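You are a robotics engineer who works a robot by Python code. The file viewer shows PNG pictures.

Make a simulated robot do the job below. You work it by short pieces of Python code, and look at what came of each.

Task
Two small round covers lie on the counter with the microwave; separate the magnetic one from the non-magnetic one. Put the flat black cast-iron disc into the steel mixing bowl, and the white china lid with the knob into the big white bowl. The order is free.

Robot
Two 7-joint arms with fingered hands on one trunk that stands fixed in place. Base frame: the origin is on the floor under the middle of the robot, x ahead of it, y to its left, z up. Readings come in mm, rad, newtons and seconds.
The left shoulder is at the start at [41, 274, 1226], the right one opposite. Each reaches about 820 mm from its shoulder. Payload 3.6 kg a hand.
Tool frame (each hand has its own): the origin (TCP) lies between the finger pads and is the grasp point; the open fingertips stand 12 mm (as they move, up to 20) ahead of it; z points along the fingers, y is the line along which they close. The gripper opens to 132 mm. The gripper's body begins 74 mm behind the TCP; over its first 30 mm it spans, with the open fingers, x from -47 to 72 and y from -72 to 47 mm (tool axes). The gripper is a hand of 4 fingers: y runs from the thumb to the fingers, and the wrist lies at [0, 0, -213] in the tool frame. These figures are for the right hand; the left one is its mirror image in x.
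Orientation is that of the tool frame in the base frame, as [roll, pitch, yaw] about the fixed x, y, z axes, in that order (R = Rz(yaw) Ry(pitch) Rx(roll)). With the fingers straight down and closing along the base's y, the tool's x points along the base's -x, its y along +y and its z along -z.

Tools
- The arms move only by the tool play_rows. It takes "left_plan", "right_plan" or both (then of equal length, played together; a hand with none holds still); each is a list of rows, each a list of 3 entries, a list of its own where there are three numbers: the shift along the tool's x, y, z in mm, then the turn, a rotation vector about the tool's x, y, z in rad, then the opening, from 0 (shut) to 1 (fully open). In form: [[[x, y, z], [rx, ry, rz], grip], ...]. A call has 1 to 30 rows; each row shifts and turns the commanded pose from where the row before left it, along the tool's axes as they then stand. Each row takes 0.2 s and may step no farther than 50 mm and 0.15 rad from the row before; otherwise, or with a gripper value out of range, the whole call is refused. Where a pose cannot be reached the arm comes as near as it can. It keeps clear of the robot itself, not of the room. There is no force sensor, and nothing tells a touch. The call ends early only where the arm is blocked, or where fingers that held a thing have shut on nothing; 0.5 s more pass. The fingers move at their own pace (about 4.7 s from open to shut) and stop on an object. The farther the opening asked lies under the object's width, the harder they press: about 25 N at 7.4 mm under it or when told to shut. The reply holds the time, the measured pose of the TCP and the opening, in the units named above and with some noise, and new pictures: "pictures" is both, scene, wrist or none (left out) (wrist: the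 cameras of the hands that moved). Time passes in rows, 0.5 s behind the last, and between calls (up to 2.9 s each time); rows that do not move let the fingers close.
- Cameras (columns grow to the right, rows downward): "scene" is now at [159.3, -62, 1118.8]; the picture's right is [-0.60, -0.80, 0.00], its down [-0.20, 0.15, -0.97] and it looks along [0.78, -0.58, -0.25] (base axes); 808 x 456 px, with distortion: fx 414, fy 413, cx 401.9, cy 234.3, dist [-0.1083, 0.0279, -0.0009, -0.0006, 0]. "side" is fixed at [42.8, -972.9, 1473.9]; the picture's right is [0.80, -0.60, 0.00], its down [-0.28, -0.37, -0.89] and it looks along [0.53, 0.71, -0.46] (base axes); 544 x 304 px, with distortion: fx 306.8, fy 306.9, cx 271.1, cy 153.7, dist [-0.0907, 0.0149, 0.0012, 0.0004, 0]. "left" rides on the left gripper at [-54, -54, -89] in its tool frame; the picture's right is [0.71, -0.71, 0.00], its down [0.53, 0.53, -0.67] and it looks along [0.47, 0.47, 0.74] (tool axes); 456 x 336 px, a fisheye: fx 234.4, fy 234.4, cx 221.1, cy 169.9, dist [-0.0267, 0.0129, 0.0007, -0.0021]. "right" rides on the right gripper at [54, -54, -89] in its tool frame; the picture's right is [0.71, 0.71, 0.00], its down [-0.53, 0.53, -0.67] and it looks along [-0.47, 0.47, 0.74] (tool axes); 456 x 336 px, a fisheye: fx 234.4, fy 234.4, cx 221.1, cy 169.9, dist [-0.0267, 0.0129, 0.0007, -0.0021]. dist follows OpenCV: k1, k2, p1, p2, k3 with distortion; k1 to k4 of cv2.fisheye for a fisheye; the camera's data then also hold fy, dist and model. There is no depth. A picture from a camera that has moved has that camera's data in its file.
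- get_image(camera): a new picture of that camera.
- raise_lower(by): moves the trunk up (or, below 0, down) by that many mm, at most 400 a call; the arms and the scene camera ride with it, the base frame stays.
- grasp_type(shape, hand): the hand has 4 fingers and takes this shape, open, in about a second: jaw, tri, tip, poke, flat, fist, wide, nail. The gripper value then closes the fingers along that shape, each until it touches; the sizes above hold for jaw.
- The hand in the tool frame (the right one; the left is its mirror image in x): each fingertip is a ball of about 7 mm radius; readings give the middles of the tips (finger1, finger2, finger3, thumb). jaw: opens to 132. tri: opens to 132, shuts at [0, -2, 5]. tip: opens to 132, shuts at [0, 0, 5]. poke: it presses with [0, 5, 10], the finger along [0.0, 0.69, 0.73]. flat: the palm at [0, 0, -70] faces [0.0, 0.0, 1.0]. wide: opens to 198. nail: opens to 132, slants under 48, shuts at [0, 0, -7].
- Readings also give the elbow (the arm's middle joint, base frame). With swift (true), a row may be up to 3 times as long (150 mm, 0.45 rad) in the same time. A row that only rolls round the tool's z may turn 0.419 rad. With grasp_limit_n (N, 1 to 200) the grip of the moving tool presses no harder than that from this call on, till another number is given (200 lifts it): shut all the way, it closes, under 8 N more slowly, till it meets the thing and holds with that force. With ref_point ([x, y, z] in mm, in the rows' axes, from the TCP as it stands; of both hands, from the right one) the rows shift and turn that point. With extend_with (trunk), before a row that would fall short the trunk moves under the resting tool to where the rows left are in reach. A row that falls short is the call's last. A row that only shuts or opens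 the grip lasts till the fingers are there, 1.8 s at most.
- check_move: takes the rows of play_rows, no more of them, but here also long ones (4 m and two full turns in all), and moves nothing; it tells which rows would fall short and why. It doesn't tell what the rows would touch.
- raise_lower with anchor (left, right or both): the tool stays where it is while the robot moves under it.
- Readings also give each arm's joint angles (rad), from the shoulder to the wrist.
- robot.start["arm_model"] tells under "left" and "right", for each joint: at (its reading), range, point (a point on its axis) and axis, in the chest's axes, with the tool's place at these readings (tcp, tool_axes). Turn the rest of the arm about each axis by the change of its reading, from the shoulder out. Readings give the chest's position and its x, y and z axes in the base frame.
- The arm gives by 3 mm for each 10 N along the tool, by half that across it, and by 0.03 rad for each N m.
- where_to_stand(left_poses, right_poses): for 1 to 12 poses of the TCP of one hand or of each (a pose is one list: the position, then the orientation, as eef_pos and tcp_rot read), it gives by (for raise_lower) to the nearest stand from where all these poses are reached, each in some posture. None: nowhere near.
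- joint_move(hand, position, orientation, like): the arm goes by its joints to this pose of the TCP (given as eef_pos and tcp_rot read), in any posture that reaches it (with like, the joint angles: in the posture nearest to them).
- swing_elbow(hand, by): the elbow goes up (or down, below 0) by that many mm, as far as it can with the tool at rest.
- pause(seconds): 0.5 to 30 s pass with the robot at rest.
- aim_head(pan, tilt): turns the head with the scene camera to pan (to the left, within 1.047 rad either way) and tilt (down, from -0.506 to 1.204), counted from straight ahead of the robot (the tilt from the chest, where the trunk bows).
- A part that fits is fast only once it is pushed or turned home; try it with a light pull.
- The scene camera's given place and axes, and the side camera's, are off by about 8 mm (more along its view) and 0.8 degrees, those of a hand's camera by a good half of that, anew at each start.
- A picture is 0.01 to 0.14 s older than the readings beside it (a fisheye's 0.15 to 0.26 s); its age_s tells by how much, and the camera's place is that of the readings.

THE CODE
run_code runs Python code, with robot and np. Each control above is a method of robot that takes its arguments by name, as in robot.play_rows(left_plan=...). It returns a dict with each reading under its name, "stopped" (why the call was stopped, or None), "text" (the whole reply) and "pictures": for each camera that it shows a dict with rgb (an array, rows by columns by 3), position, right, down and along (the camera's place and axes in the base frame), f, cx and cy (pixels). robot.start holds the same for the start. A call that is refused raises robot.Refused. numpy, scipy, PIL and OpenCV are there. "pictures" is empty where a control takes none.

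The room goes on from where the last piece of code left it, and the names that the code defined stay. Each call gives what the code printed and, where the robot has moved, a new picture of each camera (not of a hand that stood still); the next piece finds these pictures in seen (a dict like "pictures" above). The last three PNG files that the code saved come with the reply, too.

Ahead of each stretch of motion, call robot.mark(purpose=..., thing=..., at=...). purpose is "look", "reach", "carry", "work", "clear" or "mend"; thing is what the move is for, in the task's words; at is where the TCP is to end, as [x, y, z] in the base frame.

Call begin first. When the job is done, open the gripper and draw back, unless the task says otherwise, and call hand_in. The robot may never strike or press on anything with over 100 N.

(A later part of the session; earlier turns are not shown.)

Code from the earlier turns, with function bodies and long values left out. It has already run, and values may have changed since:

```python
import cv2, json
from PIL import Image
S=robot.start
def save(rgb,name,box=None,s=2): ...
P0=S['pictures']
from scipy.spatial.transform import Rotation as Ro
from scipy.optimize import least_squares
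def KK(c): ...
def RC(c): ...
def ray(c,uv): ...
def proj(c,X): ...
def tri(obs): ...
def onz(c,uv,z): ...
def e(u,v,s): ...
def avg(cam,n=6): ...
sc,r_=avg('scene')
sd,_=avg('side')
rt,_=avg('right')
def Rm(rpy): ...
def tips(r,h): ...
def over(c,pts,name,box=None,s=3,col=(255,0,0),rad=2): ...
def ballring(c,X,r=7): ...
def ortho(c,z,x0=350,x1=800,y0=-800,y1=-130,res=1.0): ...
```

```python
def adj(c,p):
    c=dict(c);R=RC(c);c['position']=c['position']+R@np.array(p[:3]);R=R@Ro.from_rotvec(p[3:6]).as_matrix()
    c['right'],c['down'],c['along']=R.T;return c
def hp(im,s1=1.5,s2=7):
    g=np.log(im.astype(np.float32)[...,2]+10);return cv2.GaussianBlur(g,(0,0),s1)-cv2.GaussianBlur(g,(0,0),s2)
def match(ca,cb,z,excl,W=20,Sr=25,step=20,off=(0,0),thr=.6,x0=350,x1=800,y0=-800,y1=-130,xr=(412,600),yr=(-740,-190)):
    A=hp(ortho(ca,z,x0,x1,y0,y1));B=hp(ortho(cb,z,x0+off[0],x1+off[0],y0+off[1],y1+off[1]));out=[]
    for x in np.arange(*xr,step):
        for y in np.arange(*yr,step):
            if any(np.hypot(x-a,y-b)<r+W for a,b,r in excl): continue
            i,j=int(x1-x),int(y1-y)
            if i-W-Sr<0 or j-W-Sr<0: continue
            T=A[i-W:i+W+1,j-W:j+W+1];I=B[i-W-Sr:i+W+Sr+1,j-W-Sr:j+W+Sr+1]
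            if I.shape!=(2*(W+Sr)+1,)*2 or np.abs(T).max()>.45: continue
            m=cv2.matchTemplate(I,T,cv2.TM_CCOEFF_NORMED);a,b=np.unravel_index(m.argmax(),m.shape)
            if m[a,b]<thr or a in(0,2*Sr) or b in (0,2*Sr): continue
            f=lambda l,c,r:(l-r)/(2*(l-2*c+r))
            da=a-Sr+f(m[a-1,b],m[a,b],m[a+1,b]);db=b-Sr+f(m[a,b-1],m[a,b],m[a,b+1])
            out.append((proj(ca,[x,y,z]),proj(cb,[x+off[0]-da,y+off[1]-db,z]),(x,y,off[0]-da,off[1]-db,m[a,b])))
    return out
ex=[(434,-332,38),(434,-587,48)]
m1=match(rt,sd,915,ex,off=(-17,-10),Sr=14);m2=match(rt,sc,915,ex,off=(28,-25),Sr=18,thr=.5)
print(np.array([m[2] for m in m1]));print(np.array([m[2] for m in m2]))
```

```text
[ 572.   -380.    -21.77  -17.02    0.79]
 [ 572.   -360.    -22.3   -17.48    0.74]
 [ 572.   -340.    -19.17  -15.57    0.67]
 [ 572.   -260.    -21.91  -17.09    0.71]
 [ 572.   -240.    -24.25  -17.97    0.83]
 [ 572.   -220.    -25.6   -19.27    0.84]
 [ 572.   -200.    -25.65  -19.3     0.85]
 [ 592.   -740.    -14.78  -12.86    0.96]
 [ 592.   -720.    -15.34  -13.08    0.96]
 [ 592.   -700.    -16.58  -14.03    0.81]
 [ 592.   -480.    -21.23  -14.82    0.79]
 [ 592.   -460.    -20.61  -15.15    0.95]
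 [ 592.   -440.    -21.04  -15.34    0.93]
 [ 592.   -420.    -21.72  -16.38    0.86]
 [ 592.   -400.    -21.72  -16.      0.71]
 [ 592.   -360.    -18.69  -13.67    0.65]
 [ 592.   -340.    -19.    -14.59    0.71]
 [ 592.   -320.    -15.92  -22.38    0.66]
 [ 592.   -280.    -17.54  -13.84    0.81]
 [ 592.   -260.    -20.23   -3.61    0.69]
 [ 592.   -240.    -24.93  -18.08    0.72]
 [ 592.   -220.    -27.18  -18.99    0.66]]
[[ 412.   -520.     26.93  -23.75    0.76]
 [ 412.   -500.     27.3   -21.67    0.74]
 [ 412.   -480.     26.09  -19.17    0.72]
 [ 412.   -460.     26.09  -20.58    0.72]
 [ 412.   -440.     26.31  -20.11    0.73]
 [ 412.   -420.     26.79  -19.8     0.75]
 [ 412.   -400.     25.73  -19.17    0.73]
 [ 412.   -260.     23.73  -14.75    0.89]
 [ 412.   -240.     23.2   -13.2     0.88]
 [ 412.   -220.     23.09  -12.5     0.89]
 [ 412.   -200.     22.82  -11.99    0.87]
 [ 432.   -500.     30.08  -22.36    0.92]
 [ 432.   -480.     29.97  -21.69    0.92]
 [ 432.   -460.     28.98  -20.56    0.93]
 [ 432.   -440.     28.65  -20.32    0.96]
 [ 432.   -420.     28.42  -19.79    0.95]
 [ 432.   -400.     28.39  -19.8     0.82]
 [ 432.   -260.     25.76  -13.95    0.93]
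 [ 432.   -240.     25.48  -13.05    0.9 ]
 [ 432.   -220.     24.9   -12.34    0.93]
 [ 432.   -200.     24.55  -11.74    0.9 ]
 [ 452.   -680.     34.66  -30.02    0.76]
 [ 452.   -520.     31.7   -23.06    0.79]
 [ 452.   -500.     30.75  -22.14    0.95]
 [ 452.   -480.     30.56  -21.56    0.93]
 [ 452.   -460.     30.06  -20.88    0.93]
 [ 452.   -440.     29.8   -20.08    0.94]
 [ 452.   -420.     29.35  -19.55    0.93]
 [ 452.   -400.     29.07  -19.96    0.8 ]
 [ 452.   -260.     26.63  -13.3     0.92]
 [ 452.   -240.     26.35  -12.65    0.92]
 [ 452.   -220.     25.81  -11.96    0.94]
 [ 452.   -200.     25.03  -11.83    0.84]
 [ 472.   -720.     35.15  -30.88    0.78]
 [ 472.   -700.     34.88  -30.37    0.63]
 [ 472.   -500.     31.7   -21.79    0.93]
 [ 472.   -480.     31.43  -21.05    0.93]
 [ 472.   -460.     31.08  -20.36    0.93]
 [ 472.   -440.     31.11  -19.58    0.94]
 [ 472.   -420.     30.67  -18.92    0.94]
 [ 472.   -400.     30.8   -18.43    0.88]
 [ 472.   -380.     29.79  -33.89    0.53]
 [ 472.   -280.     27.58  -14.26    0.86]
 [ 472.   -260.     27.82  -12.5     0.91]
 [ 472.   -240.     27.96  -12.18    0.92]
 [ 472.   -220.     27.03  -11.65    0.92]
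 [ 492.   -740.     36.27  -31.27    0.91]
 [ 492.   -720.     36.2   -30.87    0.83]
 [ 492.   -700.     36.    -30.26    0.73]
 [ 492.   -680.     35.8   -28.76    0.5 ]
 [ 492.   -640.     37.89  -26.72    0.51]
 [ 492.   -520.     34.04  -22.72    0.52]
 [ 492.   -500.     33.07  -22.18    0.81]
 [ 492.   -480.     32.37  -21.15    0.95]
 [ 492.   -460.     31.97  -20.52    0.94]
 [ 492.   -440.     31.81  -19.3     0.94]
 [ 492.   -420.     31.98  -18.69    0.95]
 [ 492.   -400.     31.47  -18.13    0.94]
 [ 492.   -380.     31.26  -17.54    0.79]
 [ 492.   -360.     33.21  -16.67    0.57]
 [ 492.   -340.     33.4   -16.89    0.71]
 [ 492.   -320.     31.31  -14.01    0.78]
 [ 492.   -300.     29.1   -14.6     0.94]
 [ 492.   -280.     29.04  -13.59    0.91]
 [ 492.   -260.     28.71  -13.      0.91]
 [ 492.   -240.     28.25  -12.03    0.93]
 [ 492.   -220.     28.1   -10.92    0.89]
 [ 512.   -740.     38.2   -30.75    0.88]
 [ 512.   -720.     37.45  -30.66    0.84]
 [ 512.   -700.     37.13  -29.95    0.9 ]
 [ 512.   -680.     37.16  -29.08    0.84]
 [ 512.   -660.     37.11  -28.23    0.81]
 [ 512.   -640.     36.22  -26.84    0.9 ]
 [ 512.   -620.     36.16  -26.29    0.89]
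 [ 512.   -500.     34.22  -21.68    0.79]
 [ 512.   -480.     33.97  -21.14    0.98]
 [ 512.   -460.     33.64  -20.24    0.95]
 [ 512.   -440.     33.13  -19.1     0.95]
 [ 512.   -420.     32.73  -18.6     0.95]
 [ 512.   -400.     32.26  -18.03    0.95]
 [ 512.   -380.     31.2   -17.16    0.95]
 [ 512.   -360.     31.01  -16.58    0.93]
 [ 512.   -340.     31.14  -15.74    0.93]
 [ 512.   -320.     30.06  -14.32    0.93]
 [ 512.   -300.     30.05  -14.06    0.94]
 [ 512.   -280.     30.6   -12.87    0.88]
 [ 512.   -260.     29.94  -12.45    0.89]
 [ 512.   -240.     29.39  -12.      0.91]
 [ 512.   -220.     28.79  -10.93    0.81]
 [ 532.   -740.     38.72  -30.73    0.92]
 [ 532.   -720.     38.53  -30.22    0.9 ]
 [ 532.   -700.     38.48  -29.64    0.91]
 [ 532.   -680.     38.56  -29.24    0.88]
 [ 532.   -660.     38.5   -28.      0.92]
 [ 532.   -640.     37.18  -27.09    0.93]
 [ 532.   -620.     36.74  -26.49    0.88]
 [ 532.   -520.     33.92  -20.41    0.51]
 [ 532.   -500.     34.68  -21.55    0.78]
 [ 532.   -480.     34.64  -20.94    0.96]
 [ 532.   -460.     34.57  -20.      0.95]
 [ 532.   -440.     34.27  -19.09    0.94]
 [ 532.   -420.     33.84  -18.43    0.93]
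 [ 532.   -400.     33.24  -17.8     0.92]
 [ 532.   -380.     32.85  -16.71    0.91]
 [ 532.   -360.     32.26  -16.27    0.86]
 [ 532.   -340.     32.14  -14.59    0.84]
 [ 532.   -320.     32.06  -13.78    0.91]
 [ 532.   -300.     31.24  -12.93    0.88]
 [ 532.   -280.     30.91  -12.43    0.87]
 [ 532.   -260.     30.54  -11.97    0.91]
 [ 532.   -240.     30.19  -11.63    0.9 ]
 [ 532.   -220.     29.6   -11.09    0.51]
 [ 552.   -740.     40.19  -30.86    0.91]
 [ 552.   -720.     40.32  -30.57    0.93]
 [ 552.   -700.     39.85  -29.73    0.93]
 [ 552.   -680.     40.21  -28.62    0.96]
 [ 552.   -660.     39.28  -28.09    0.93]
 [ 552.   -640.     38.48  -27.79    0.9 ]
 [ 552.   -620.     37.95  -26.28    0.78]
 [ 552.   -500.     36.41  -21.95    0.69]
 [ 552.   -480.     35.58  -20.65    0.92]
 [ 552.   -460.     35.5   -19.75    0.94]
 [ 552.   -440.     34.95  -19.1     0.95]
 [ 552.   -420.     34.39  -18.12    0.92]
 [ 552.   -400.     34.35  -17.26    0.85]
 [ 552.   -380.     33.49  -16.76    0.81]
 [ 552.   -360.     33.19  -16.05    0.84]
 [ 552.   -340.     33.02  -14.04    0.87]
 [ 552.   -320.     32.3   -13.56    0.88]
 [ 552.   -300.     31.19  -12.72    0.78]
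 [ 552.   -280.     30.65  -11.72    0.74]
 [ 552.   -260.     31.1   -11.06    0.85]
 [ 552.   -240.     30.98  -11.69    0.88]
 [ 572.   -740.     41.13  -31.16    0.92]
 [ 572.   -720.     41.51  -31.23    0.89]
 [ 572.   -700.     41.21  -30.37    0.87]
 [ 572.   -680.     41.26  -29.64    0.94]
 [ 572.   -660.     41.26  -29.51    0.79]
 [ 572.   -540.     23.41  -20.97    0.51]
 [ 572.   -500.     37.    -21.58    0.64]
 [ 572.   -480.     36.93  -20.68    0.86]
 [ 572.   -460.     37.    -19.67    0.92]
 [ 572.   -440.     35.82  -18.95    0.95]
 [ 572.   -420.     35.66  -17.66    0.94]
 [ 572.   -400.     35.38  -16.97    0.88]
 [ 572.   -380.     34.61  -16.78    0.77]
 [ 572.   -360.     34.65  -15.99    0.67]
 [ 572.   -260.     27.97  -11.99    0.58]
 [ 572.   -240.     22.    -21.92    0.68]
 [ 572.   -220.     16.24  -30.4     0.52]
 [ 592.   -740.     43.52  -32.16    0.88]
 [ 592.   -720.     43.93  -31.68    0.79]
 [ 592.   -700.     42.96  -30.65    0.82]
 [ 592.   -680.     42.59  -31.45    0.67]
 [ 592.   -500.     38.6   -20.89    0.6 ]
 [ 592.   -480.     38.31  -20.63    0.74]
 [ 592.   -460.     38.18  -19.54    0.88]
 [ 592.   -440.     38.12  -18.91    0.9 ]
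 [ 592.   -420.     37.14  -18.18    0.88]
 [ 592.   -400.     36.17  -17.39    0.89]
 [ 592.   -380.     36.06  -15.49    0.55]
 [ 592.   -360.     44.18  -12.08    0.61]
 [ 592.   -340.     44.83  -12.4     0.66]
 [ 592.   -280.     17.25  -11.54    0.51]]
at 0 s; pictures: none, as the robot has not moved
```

```python
def ec(u,v,s,box): return ((u+.5)/s-.5+box[0],(v+.5)/s-.5+box[1])
def good(m,t=.86): return np.array([a[0] for a in m if a[2][4]>t]),np.array([a[1] for a in m if a[2][4]>t])
g1,g2=good(m1),good(m2)
TR,TL=tips(S,'right'),tips(S,'left')
sd_tip=np.array([ec(u,v,10,(125,40)) for u,v in [(562,903),(742,730),(1195,752),(1081,932),(350,445),(186,536),(521,543)]])
rt_tip=np.array([e(u,v,3) for u,v in [(1011,227),(878,662),(438,658),(310,223)]])
kn=[ec(1067,175,6,(400,220)),ec(929,720,10,(210,180)),ec(221,296,8,(80,0))]
sig=np.r_[[5,5,8,.009,.009,.009]*2,[3,3,4,.005,.005,.005]]
def res(p):
    a,b,c=adj(sc,p[:6]),adj(sd,p[6:12]),adj(rt,p[12:18]);z=p[18]
    r=[p[:18]/sig,((onz(c,g1[0],z)-onz(b,g1[1],z))[:,:2]/1.5).ravel(),((onz(c,g2[0],z)-onz(a,g2[1],z))[:,:2]/1.5).ravel(),
       ((proj(b,np.r_[TR,TL[1:]])-sd_tip)/.7).ravel(),((proj(c,TR)-rt_tip)/1.5).ravel()]
    for cam,uv in zip((a,b,c),kn): r.append((proj(cam,p[19:22])-uv)/.7)
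    return np.concatenate(r)
o=least_squares(res,np.r_[np.zeros(18),915,435,-585,945],loss='soft_l1',f_scale=2,x_scale=np.r_[sig,5,5,5,5]);p=o.x
print(p[:18]/sig,p[18:],np.sqrt(np.diag(np.linalg.inv(o.jac.T@o.jac)))[18:],o.cost)
pB=p.copy()
A,B,C=adj(sc,p[:6]),adj(sd,p[6:12]),adj(rt,p[12:18]);ZC=p[18]
print('disc top',tri([(A,e(898,626,2)),(B,e(733,628,3)),(C,e(632,336,3))]))
print('lid',tri([(A,e(1153,530,2)),(B,e(907,782,3)),(C,e(341,102,3))]))
print('mw corner bottom',tri([(A,e(587,762,2)),(B,e(618,548,3)),(C,e(833,478,3))]))
print('mw corner top back',tri([(B,e(869,277,3)),(C,e(519,900,3))]))
def fitcirc(obs,x0):
    def r(q): return np.concatenate([(np.linalg.norm(onz(c,uv,q[2])[:,:2]-q[:2],axis=1)-q[3])*w for c,uv,w in obs])
    o=least_squares(r,x0);return o.x,np.abs(o.fun).max()
E=lambda L,s:np.array([e(u,v,s) for u,v in L])
steel=fitcirc([(B,E([(771,450),(800,420),(870,406),(950,418),(1008,462),(975,502),(900,519),(820,504)],3),1),(C,E([(350,503),(420,494),(500,512),(580,565),(623,635),(590,695),(500,721)],3),1),(A,E([(848,367),(700,343),(620,407),(760,398)],2),.2)],[660,-300,1040,135])
white=fitcirc([(B,E([(961,580),(1000,530),(1070,518),(1170,540),(1252,620),(1210,672),(1130,686),(1030,658)],3),1),(C,E([(20,330),(50,260),(120,236),(200,272),(60,450),(140,518)],3),1),(A,E([(1079,374),(950,349),(960,391)],2),.2)],[680,-580,1020,135])
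print(steel,white)
def circ(q,n=60):
    t=np.linspace(0,2*np.pi,n,endpoint=False);return np.c_[q[0]+q[3]*np.cos(t),q[1]+q[3]*np.sin(t),np.full(n,q[2])]
pts=np.r_[circ(steel[0]),circ(white[0])]
over(A,pts,'a.png',None,2);over(B,pts,'b.png',None,3)
```

```text
[ 0.79  1.12 -0.91 -0.35  1.14 -0.21 -0.18 -1.83  2.13  0.83  1.01 -0.17
 -0.61  0.01 -0.19  0.03  0.31 -1.98] [ 920.27  433.08 -584.33  952.46] [3.32 2.04 1.72 3.21] 23.180598120892483
disc top (array([ 431.62, -336.99,  927.59]), [0.3, 0.3, 0.6])
lid (array([ 432.28, -585.24,  927.79]), [0.6, 0.7, 1.0])
mw corner bottom (array([ 402.22, -153.24,  937.59]), [1.0, 0.5, 1.2])
mw corner top back (array([ 756.63, -146.56, 1179.59]), [0.4, 0.4])
(array([ 646.35, -312.11, 1041.07,  128.07]), np.float64(4.520410240579423)) (array([ 653.  , -587.64, 1018.26,  123.3 ]), np.float64(4.283000063631602))
at 0 s; pictures: a.png, b.png
```

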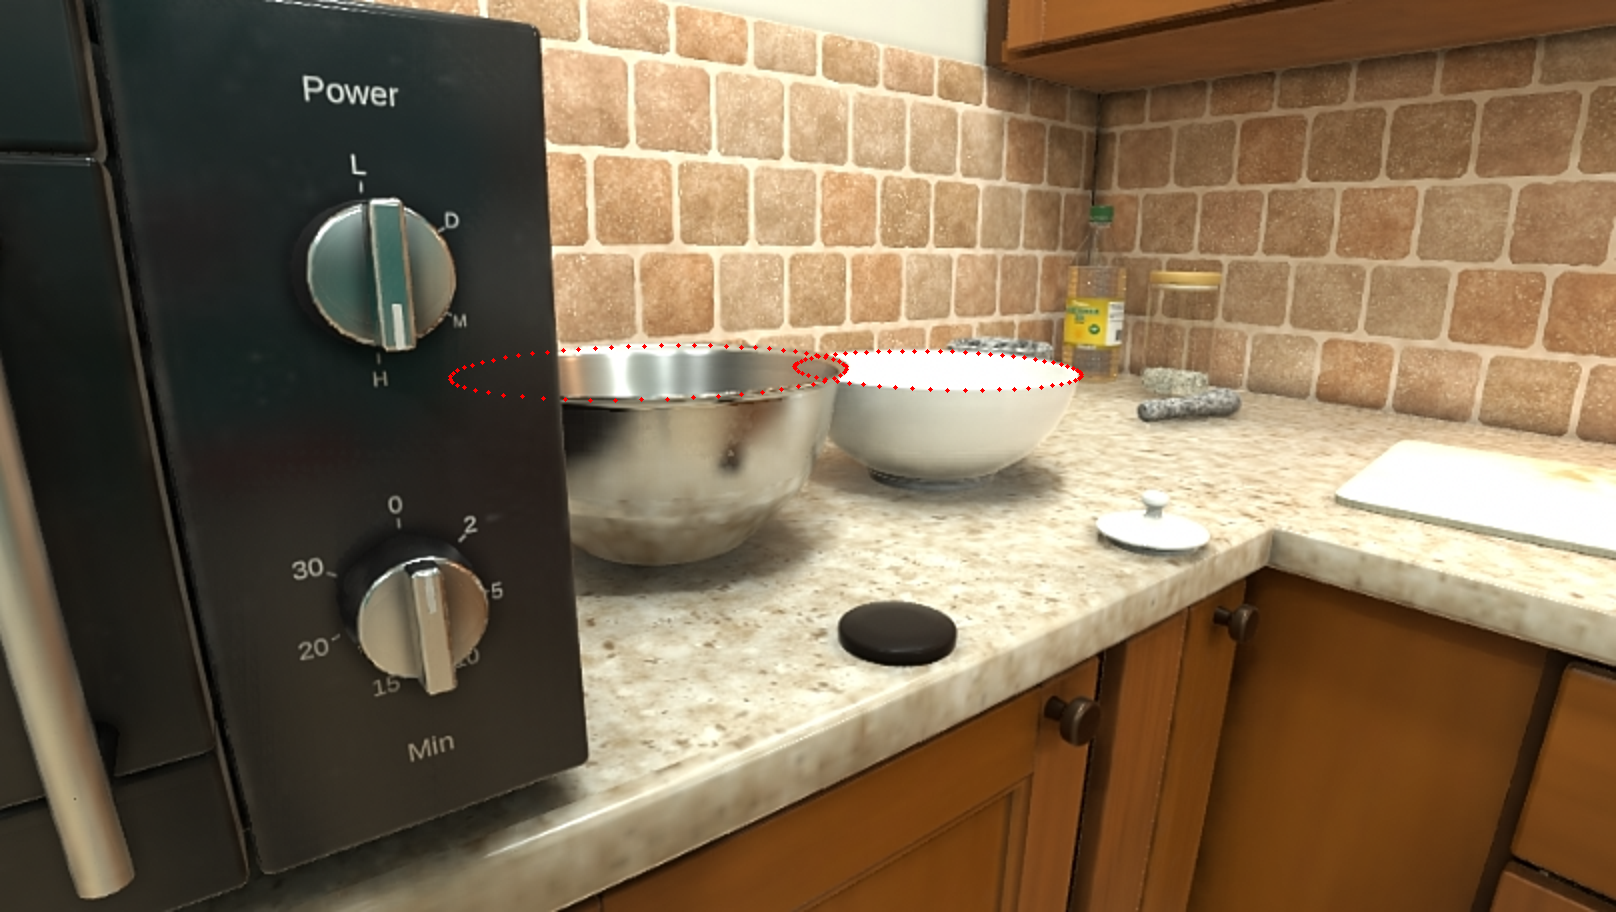

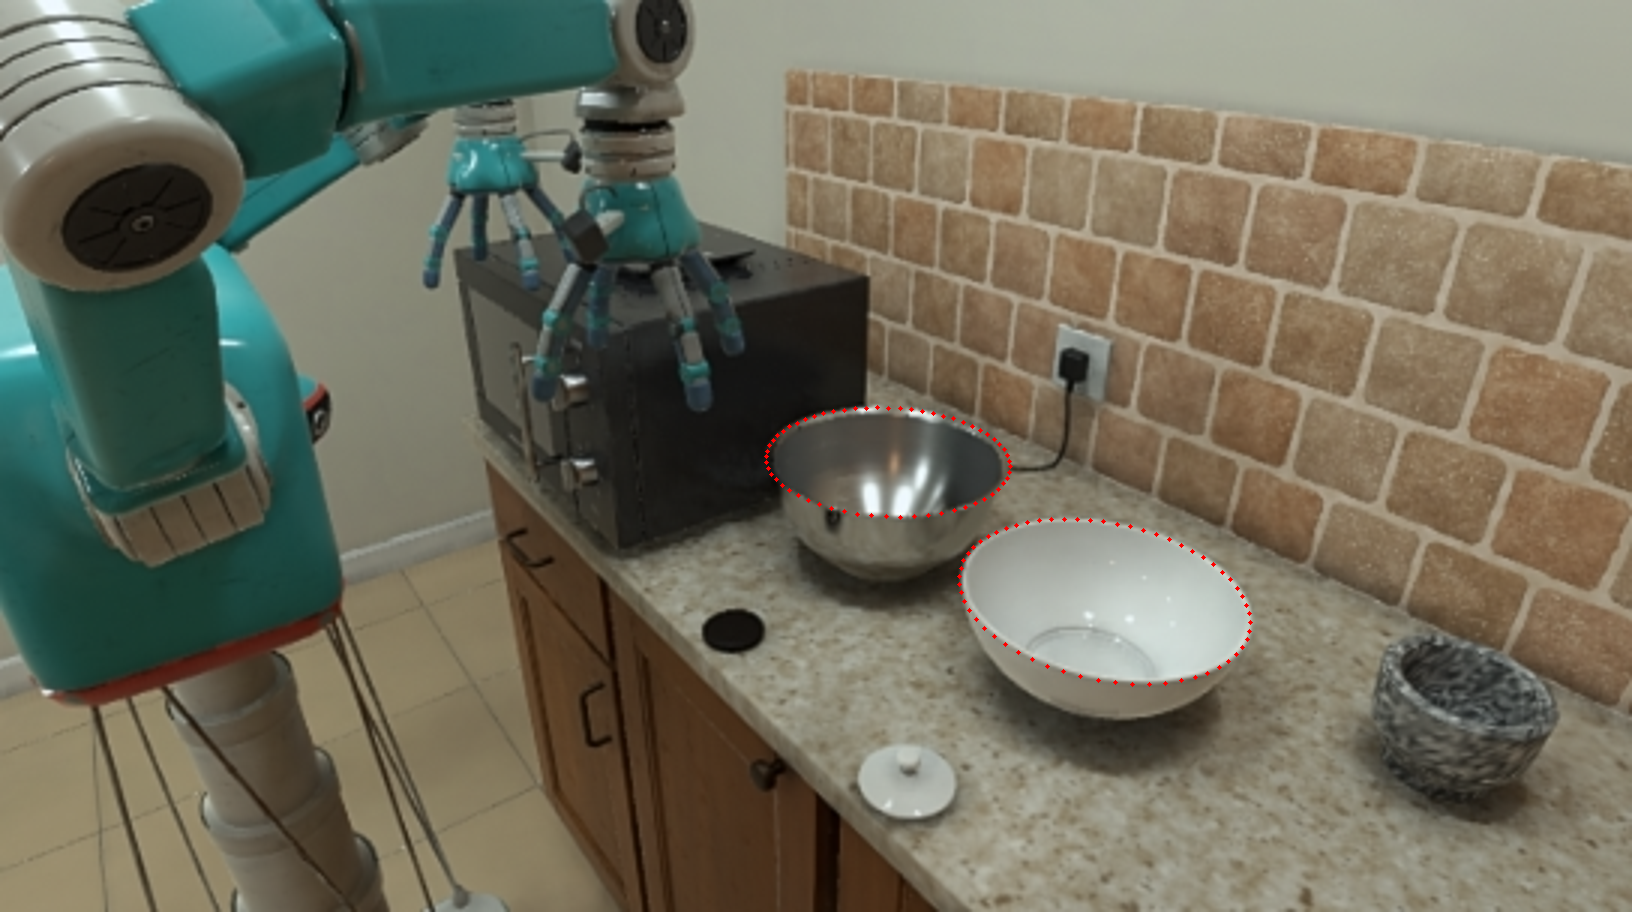

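```python
def EC(L,s,box): return np.array([ec(u,v,s,box) for u,v in L])
def fit2(c,uv,z):
    Q=onz(c,uv,z)[:,:2];o=least_squares(lambda q:np.linalg.norm(Q-q[:2],axis=1)-q[2],np.r_[Q.mean(0),30]);return o.x
print('disc',fit2(C,EC([(925,895),(1050,782),(1168,890),(1045,1002)],8,(80,0)),924))
print('lid',fit2(C,EC([(120,275),(270,118),(418,265),(265,432)],8,(80,0)),928))
for z in (921,925,930,935):
    print(z,'white floor',fit2(B,E([(1028,648),(1050,630),(1085,626),(1125,637),(1155,670)],3),z),fit2(C,E([(165,277),(138,315),(150,360),(185,395)],3),z),'steel',fit2(C,E([(412,505),(430,540),(490,562),(535,545)],3),z))
down=[np.pi,0,np.pi]
for P in ([432,-337,932],[433,-585,935],[646,-312,940],[646,-312,1080],[653,-588,945],[653,-588,1060]):
    r=robot.where_to_stand(right_poses=[P+down]);print(P,r['text'])
Rd=Rm(down)
def rows(p0,R0,wps):
    out=[];p=np.array(p0,float);R=R0
    for q,Rq,g in wps:
        out.append([(R.T@(np.array(q)-p)).tolist(),Ro.from_matrix(R.T@Rq).as_rotvec().tolist(),float(g)]);p=np.array(q,float);R=Rq
    return out
p0,R0=np.array(S['right_eef_pos']),Rm(S['right_tcp_rot'])
print(robot.check_move(right_plan=rows(p0,R0,[([432,-337,1000],Rd,.7),([432,-337,932],Rd,.7),([440,-337,1080],Rd,.7),([646,-312,1080],Rd,.7),([646,-312,940],Rd,.7)]))['text'])
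print(robot.check_move(right_plan=rows(p0,R0,[([433,-585,1000],Rd,.7),([433,-585,932],Rd,.7),([440,-585,1060],Rd,.7),([653,-588,1060],Rd,.7),([653,-588,945],Rd,.7)]))['text'])
```

```text
disc [ 432.24 -336.52   30.99]
lid [ 433.66 -584.95   38.7 ]
921 white floor [ 673.48 -578.68   59.53] [ 667.9  -594.4    58.58] steel [ 643.77 -313.72   57.22]
925 white floor [ 669.   -581.42   59.1 ] [ 664.05 -593.28   58.03] steel [ 640.15 -315.26   56.68]
930 white floor [ 663.39 -584.83   58.56] [ 659.24 -591.87   57.33] steel [ 635.63 -317.18   56.  ]
935 white floor [ 657.79 -588.25   58.03] [ 654.44 -590.46   56.64] steel [ 631.11 -319.09   55.33]
[432, -337, 932] by: 0.0
[433, -585, 935] by: -100.0
[646, -312, 940] by: None
[646, -312, 1080] by: None
[653, -588, 945] by: None
[653, -588, 1060] by: None
right hand would fall short: row 2, 3, 4, 5 (row 2: joint 1, 2 at its end (1 is at the shoulder); short by 68.0 mm and 0.0 rad; another posture of the arm reaches the last pose; with extend_with the robot looks for a place from which the rows are in reach)
right fingertips at the last pose, as now bent (base frame): [[572.0, -311.0, 935.0], [644.0, -238.0, 935.0], [716.0, -310.0, 935.0], [644.0, -383.0, 935.0]]
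right hand would fall short: row 2, 4, 5 (row 2: joint 1, 2 at its end (1 is at the shoulder); short by 30.0 mm and 0.0 rad; no clear posture reaches the last pose from here; with extend_with the robot looks for a place from which the rows are in reach)
right fingertips at the last pose, as now bent (base frame): [[580.0, -586.0, 940.0], [652.0, -514.0, 940.0], [724.0, -586.0, 940.0], [652.0, -659.0, 940.0]]
at 0 s; pictures: scene, side
```

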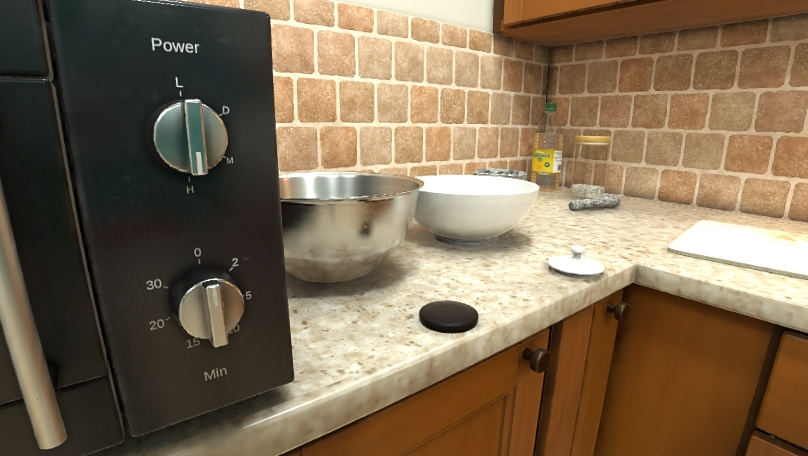

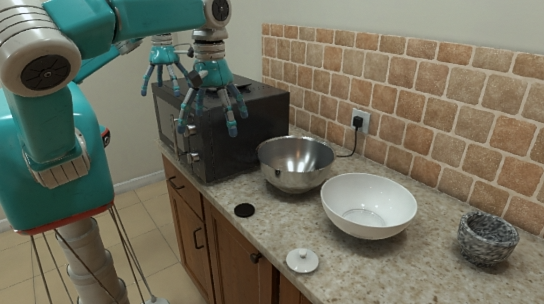

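```python
AM=S['arm_model']
def fk(q,h='right',r=S,full=False):
    m=AM[h];R=np.eye(3);t=np.zeros(3);pts=[]
    for i in range(7):
        a=np.array(m['axis'][i]);a/=np.linalg.norm(a);pt=np.array(m['point'][i]);pts.append(R@pt+t)
        Ri=Ro.from_rotvec(a*(q[i]-m['at'][i])).as_matrix();t=t+R@(pt-Ri@pt);R=R@Ri
    Cc=np.array(r['chest axes']).T;c=np.array(r['chest position'])
    P=Cc@(R@np.array(m['tcp'])+t)+c;RR=Cc@R@np.array(m['tool_axes']).T
    return (P,RR,np.array(pts)@Cc.T+c) if full else (P,RR)
q0=np.array(S['right_joint angles']);print(fk(q0,full=True))
LO,HI=np.array(AM['right']['range']).T
def ik(P,R,qs,r=S,w=.5,el=None,mg=.03):
    def f(q):
        p,RR,pts=fk(q,r=r,full=True)
        o=np.r_[p-P,300*Ro.from_matrix(RR.T@R).as_rotvec(),w*(q-qs)]
        return o if el is None else np.r_[o,.05*(pts[3,2]-el)]
    o=least_squares(f,np.clip(qs,LO+mg+1e-3,HI-mg-1e-3),bounds=(LO+mg,HI-mg));return o.x,np.linalg.norm(o.fun[:6])
rng=np.random.default_rng(0)
for P in ([317.8,-421,1255],[432,-337,1020],[432,-337,932],[433,-585,935],[625,-312,940]):
    print(P);L=[]
    for k in range(14):
        q,er=ik(np.array(P,float),Rd,rng.uniform(LO,HI),w=.2)
        if er<8:L.append((fk(q,full=True)[2][3],q,er))
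    for el,q,er in sorted(L,key=lambda a:a[0][2]):print('  ',el.round(),q,round(er,1))
```

```text
(array([ 314.85, -421.24, 1255.5 ]), array([[-1.,  0.,  0.],
       [ 0.,  1.,  0.],
       [-0.,  0., -1.]]), array([[  21.94, -215.41, 1196.68],
       [  24.51, -283.41, 1196.83],
       [  19.19, -345.72, 1266.41],
       [  34.82, -487.06, 1434.76],
       [ 127.52, -478.33, 1460.79],
       [ 314.8 , -421.55, 1468.43],
       [ 314.73, -421.4 , 1413.42]]))
[317.8, -421, 1255]
   [  98. -560. 1340.] [ 1.93  1.76 -1.28  1.9   2.12 -1.98 -0.91] 0.0
   [  98. -560. 1340.] [ 1.93  1.76 -1.28  1.9   2.12 -1.98 -0.91] 0.0
   [  84. -554. 1360.] [ 2.43  1.76 -1.86  1.9  -1.01  1.9   2.18] 0.0
   [  75. -541. 1365.] [-0.48  2.12  1.02  1.75 -0.95  1.88  2.12] 0.0
   [  65. -533. 1381.] [-0.21  2.17  0.7   1.76 -0.89  1.81  2.07] 0.0
   [  42. -498. 1424.] [ 0.09  2.36  0.24  1.78 -0.73  1.65  1.91] 0.0
   [ 244. -144. 1425.] [ 2.43  0.    1.86  1.9  -2.29 -1.65 -2.96] 0.0
   [  31. -460. 1456.] [ 0.14  2.54  0.04  1.78 -0.59  1.53  1.76] 0.0
   [ 116. -223. 1531.] [ 2.94  0.37  2.47  1.88 -2.81 -1.26 -2.38] 0.0
[432, -337, 1020]
   [ 231. -515. 1124.] [ 0.84  1.04 -0.47  1.89 -1.76  1.98  2.4 ] 0.0
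   [ 231. -515. 1124.] [ 0.84  1.04 -0.47  1.89  1.39 -1.98 -0.74] 0.0
   [ 231. -515. 1124.] [ 0.84  1.04 -0.47  1.89  1.39 -1.98 -0.74] 0.0
   [ 289.  -85. 1245.] [ 1.94 -0.37  2.05  1.9   1.51  1.52  0.42] 0.0
   [ 288.  -87. 1263.] [ 2.   -0.34  2.14  1.9  -1.67 -1.45 -2.72] 0.0
   [ 286.  -97. 1303.] [ 2.13 -0.25  2.32  1.9   1.37  1.31  0.44] 0.0
   [ 282. -115. 1343.] [ 2.24 -0.14  2.5   1.89  1.26  1.15  0.49] 0.0
   [ 204. -477. 1347.] [-1.12  2.54  1.    1.74 -1.1   1.12  2.22] 1.5
   [ 204. -477. 1347.] [-1.12  2.54  1.    1.74  2.04 -1.12 -0.92] 1.4
   [ 228. -446. 1407.] [ 2.26  1.13 -2.54  1.89 -0.96  0.86  2.17] 0.0
[432, -337, 932]
   [ 209. -498. 1056.] [ 0.63  0.89 -0.42  1.86 -2.01  1.93  2.29] 0.0
   [ 209. -500. 1059.] [ 0.63  0.9  -0.44  1.86 -2.    1.92  2.3 ] 0.0
   [ 217. -531. 1142.] [ 0.86  1.15 -0.85  1.87  1.38 -1.6  -0.74] 0.0
   [ 230. -529. 1223.] [ 1.24  1.28 -1.39  1.89  1.55 -1.3  -0.71] 0.0
   [ 305. -117. 1284.] [ 2.04 -0.19  2.54  1.87  1.46  1.06  0.41] 0.0
   [ 305. -117. 1284.] [ 2.04 -0.19  2.54  1.87  1.46  1.06  0.41] 0.0
[433, -585, 935]
   [ 166. -525. 1052.] [ 0.47  0.93  0.15  1.35  0.83 -1.98 -1.71] 0.0
   [ 310. -339. 1059.] [1.03 0.25 1.3  1.37 2.27 1.95 0.38] 0.0
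   [ 344. -310. 1136.] [1.34 0.24 1.74 1.38 1.84 1.64 0.21] 0.0
   [ 163. -565. 1250.] [ 1.23  1.54 -1.58  1.38 -1.3   1.18  1.6 ] 0.0
   [ 164. -564. 1254.] [ 1.27  1.54 -1.63  1.38 -1.28  1.17  1.6 ] 0.0
   [ 183. -547. 1290.] [ 1.63  1.49 -2.18  1.37  2.07 -1.01 -1.62] 0.0
   [ 335. -356. 1296.] [1.83 0.57 2.54 1.36 1.03 0.98 0.3 ] 0.0
[625, -312, 940]
   [ 340. -276. 1116.] [1.22 0.15 0.59 0.65 2.83 1.8  1.41] 0.0
   [ 341. -267. 1119.] [1.25 0.12 0.73 0.65 2.69 1.78 1.37] 0.0
   [ 338. -330. 1122.] [ 1.18  0.4  -0.21  0.64  0.54 -1.77 -1.45] 0.0
   [ 339. -354. 1145.] [ 1.24  0.53 -0.69  0.65 -2.12  1.65  1.8 ] 0.0
   [ 340. -361. 1160.] [ 1.29  0.58 -0.93  0.65 -1.89  1.58  1.84] 0.0
   [ 349. -228. 1174.] [1.52 0.02 1.75 0.65 1.73 1.51 1.17] 0.0
   [ 350. -227. 1180.] [1.55 0.03 1.85 0.65 1.64 1.48 1.17] 0.0
   [ 350. -227. 1182.] [1.56 0.03 1.87 0.65 1.62 1.48 1.17] 0.0
   [ 347. -349. 1225.] [ 1.58  0.62 -1.95  0.65 -0.96  1.26  1.79] 0.0
at 0 s; pictures: none, as the robot has not moved
```

```python
def RZ(d): return Ro.from_euler('z',d,degrees=True).as_matrix()
def tilt(az,d): 
    a=np.radians(az);return Ro.from_rotvec(np.radians(d)*np.array([np.sin(a),-np.cos(a),0])).as_matrix()
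Rdisc=RZ(40)@Rd
for el in (1220,1260,1300):
    q1,er=ik(np.array([428,-340,1060.]),Rdisc,np.array([1.4,1.3,-1.4,1.89,-1.4,1.4,1.7]),el=el,w=.05)
    print(el,q1,er)
    for t in np.linspace(0,1,7):
        P,R,pts=fk(q0+(q1-q0)*t,full=True);print('   ',P.round(),R[:,2],pts[3].round())
for d in (15,18,20,22,25,28):
    Rl=tilt(-26,d)@RZ(19)@Rd
    q,er=ik(np.array([642,-583,970.]),Rl,np.array([1.3,.8,-1.,.6,-1.5,1.2,1.4]))
    print(d,Rl[:,2],q,round(er,1),robot.where_to_stand(right_poses=[[642,-583,970]+Ro.from_matrix(Rl).as_euler('xyz').tolist()])['text'])
for x in (615,625,635,640):
    print(x,ik(np.array([x,-312,938.]),Rdisc,np.array([1.3,.6,-1.,.6,-1.8,1.5,1.2])),robot.where_to_stand(right_poses=[[x,-312,938]+Ro.from_matrix(Rdisc).as_euler('xyz').tolist()])['text'])
```

```text
1220 [ 1.14  1.29 -0.85  1.9  -1.49  1.75  1.73] 9.000398405525244e-06
    [ 315. -421. 1255.] [ 0.  0. -1.] [  35. -487. 1435.]
    [ 313. -463. 1228.] [ 0.03  0.06 -1.  ] [  26. -530. 1391.]
    [ 323. -482. 1187.] [ 0.03  0.11 -0.99] [  37. -561. 1342.]
    [ 343. -475. 1143.] [ 0.01  0.14 -0.99] [  67. -579. 1295.]
    [ 371. -446. 1104.] [-0.01  0.14 -0.99] [ 111. -581. 1256.]
    [ 401. -399. 1076.] [-0.03  0.09 -1.  ] [ 165. -566. 1230.]
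    [ 428. -340. 1060.] [-0. -0. -1.] [ 221. -536. 1220.]
1260 [ 1.35  1.37 -1.14  1.9  -1.4   1.6   1.71] 4.758943606295804e-06
    [ 315. -421. 1255.] [ 0.  0. -1.] [  35. -487. 1435.]
    [ 314. -465. 1228.] [ 0.05  0.07 -1.  ] [  22. -528. 1393.]
    [ 325. -482. 1187.] [ 0.06  0.14 -0.99] [  32. -559. 1347.]
    [ 347. -473. 1142.] [ 0.04  0.18 -0.98] [  61. -577. 1304.]
    [ 376. -440. 1103.] [ 0.    0.17 -0.98] [ 106. -579. 1273.]
    [ 404. -393. 1076.] [-0.02  0.12 -0.99] [ 160. -565. 1257.]
    [ 428. -340. 1060.] [-0. -0. -1.] [ 215. -535. 1260.]
1300 [ 1.61  1.4  -1.48  1.91 -1.32  1.45  1.68] 1.1421237097795676e-06
    [ 315. -421. 1255.] [ 0.  0. -1.] [  35. -487. 1435.]
    [ 315. -468. 1228.] [ 0.07  0.09 -0.99] [  18. -528. 1393.]
    [ 328. -483. 1184.] [ 0.08  0.17 -0.98] [  27. -559. 1347.]
    [ 353. -468. 1137.] [ 0.06  0.23 -0.97] [  58. -576. 1308.]
    [ 382. -430. 1099.] [ 0.02  0.22 -0.97] [ 106. -577. 1284.]
    [ 408. -383. 1073.] [-0.01  0.15 -0.99] [ 160. -560. 1281.]
    [ 428. -340. 1060.] [-0. -0. -1.] [ 210. -528. 1300.]
15 [ 0.23 -0.11 -0.97] [ 1.36  0.82 -1.49  0.19 -1.31  1.2   0.87] 13.3 by: None
18 [ 0.28 -0.14 -0.95] [ 1.35  0.82 -1.4   0.19 -1.41  1.16  0.87] 4.6 by: None
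20 [ 0.31 -0.15 -0.94] [ 1.3   0.87 -1.15  0.32 -1.66  1.16  0.95] 0.0 by: None
22 [ 0.34 -0.16 -0.93] [ 1.25  0.96 -1.15  0.52 -1.69  1.13  1.07] 0.0 by: None
25 [ 0.38 -0.19 -0.91] [ 1.21  1.03 -1.15  0.68 -1.73  1.08  1.17] 0.0 by: None
28 [ 0.42 -0.21 -0.88] [ 1.18  1.08 -1.15  0.8  -1.78  1.03  1.26] 0.0 by: None
615 (array([ 1.28,  0.65, -1.02,  0.77, -1.8 ,  1.56,  1.21]), np.float64(0.0007148407415922806)) by: None
625 (array([ 1.31,  0.6 , -1.02,  0.65, -1.81,  1.55,  1.14]), np.float64(8.762003396721205e-05)) by: None
635 (array([ 1.36,  0.52, -1.03,  0.47, -1.81,  1.53,  1.05]), np.float64(0.0018709333692045536)) by: None
640 (array([ 1.4 ,  0.45, -1.03,  0.29, -1.81,  1.5 ,  0.97]), np.float64(0.010282018363842023)) by: None
at 0 s; pictures: scene, side
```

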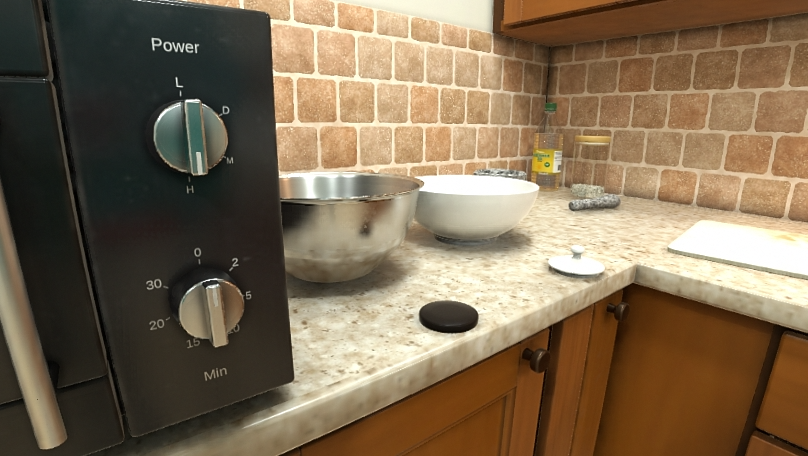

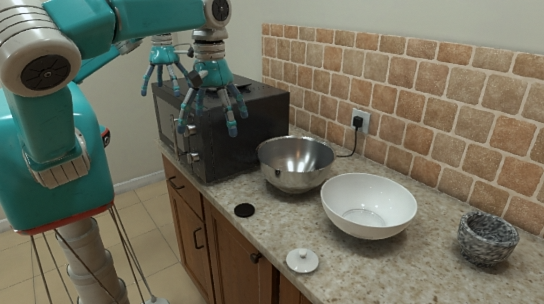

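```python
robot.mark(purpose='reach',thing='flat black cast-iron disc',at=[432,-337,933])
r=robot.joint_move(hand='right',position=[428,-340,1060],orientation=Ro.from_matrix(Rdisc).as_euler('xyz').tolist(),like=[1.35,1.37,-1.14,1.9,-1.4,1.6,1.71])
print(r['text']);r1=r
```

```text
t: 3.6
left_eef_pos: [350.5, -59.2, 1242.7]
left_tcp_rot: [-3.14, -0.001, 3.138]
left_finger_gap: 131.9
left_shape: jaw
left_fingertips: [[-73.3, -0.1, 4.7], [-0.8, 73.3, 4.5], [72.8, -0.1, 5.4], [-0.1, -72.7, 4.8]]
left_joint angles: [2.075, 0.349, -1.098, 1.326, -1.129, 1.822, -0.042]
left_elbow: [309.1, 214.8, 1376.0]
right_eef_pos: [427.9, -342.3, 1060.8]
right_tcp_rot: [-3.14, 0.002, -2.442]
right_finger_gap: 132.0
right_shape: jaw
right_fingertips: [[71.5, -0.2, 4.9], [0.5, 72.1, 4.4], [-72.1, 0.0, 5.7], [-0.5, -72.6, 5.0]]
right_joint angles: [1.337, 1.374, -1.122, 1.915, -1.405, 1.602, 1.717]
right_elbow: [215.6, -537.8, 1260.9]
trunk travel left (down, up): [-473.0, 202.0]
chest position: [3.0, -0.8, 1195.5]
chest axes: [[0.9999, -0.0004, -0.016], [0.0004, 1.0, 0.0], [0.016, 0.0, 0.9999]]
head pan, tilt: [-0.641, 0.255]
at 4 s; pictures: scene, right, side
```

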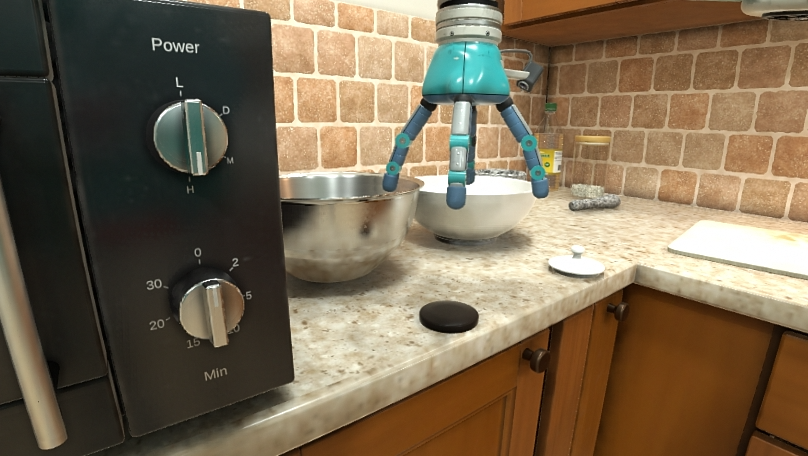

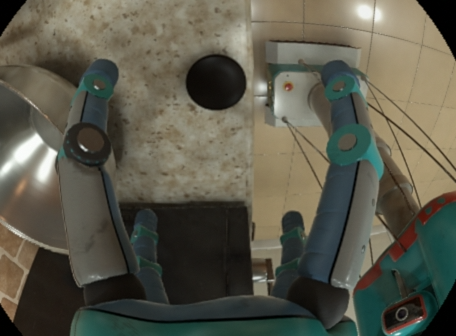

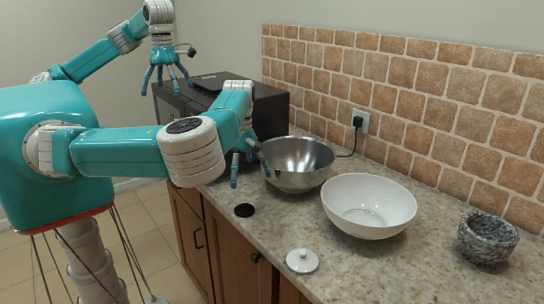

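```python
sc1,_=avg('scene',3);rt1,_=avg('right',3);sd1,_=avg('side',3)
print(sc1['position'],sc['position'],sc1['along'],sc['along'])
A1,C1=adj(sc1,pB[:6]),adj(rt1,pB[12:18])
m3=match(C1,C,ZC,[(432,-337,36)],Sr=10,step=14,xr=(414,540),yr=(-480,-180),thr=.85)
print(np.array([m[2] for m in m3])[::4])
over(A1,np.vstack([ballring(A1,X) for X in tips(r1,'right')]),'a.png',(370,120,570,220),7)
over(C1,circ([432.2,-336.5,924,31]),'b.png',(150,20,290,150),7)
def cur(r): return np.array(r['right_eef_pos']),Rm(r['right_tcp_rot'])
Rl=tilt(-26,22)@RZ(19)@Rd
print(robot.check_move(right_plan=rows(*cur(r1),[([432,-337,932],Rdisc,.6),([440,-337,1080],Rdisc,.5),([600,-316,1080],Rdisc,.5),([635,-312,938],Rdisc,.5),([600,-330,1080],Rdisc,.5),([400,-570,1040],Rl,.3),([433,-585,955],Rl,.3),([440,-585,1085],Rl,.3),([610,-580,1085],Rl,.3),([642,-583,970],Rl,.3)]))['text'])
for g in (1,.7,.6,.47,.3,.13,0):
    print(g,robot.check_move(right_plan=[[[0,0,0],[0,0,0],g]])['text'])
```

```text
[ 159.5  -61.9 1118.9] [ 159.3  -62.  1118.8] [ 0.78 -0.58 -0.25] [ 0.78 -0.58 -0.25]
[[ 428.   -270.     -3.07   -2.81    0.96]
 [ 428.   -214.     -2.84   -2.29    0.94]
 [ 442.   -256.     -2.78   -2.71    0.95]
 [ 442.   -200.     -2.86   -2.12    0.96]
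 [ 456.   -242.     -2.67   -2.72    0.94]
 [ 456.   -186.     -2.79   -2.32    0.95]
 [ 470.   -242.     -2.61   -2.75    0.94]
 [ 470.   -186.     -2.87   -2.39    0.96]
 [ 484.   -270.     -2.61   -3.07    0.96]
 [ 484.   -214.     -2.56   -2.67    0.97]
 [ 498.   -382.     -2.32   -3.97    0.97]
 [ 498.   -326.     -2.41   -3.37    0.87]
 [ 498.   -270.     -2.49   -3.34    0.95]
 [ 498.   -214.     -2.73   -2.65    0.97]
 [ 512.   -382.     -2.23   -3.96    0.95]
 [ 512.   -298.     -2.48   -3.18    0.86]
 [ 512.   -242.     -2.31   -2.81    0.96]
 [ 512.   -186.     -2.3    -2.07    0.98]
 [ 526.   -270.     -2.09   -3.33    0.94]
 [ 526.   -214.     -2.34   -2.52    0.96]]
every row is in reach
right fingertips at the last pose, as now bent (base frame): [[578.0, -607.0, 945.0], [623.0, -515.0, 945.0], [708.0, -557.0, 983.0], [663.0, -649.0, 983.0]]
1 every row is in reach
right fingertips at the last pose, as now bent (base frame): [[373.0, -386.0, 1055.0], [382.0, -285.0, 1055.0], [483.0, -294.0, 1055.0], [475.0, -396.0, 1055.0]]
0.7 every row is in reach
right fingertips at the last pose, as now bent (base frame): [[373.0, -386.0, 1055.0], [382.0, -285.0, 1055.0], [483.0, -294.0, 1055.0], [475.0, -396.0, 1055.0]]
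0.6 every row is in reach
right fingertips at the last pose, as now bent (base frame): [[373.0, -386.0, 1055.0], [382.0, -285.0, 1055.0], [483.0, -294.0, 1055.0], [475.0, -396.0, 1055.0]]
0.47 every row is in reach
right fingertips at the last pose, as now bent (base frame): [[373.0, -386.0, 1055.0], [382.0, -285.0, 1055.0], [483.0, -294.0, 1055.0], [475.0, -396.0, 1055.0]]
0.3 every row is in reach
right fingertips at the last pose, as now bent (base frame): [[373.0, -386.0, 1055.0], [382.0, -285.0, 1055.0], [483.0, -294.0, 1055.0], [475.0, -396.0, 1055.0]]
0.13 every row is in reach
right fingertips at the last pose, as now bent (base frame): [[373.0, -386.0, 1055.0], [382.0, -285.0, 1055.0], [483.0, -294.0, 1055.0], [475.0, -396.0, 1055.0]]
0 every row is in reach
right fingertips at the last pose, as now bent (base frame): [[373.0, -386.0, 1055.0], [382.0, -285.0, 1055.0], [483.0, -294.0, 1055.0], [475.0, -396.0, 1055.0]]
at 4 s; pictures: scene, side, a.png, b.png
```

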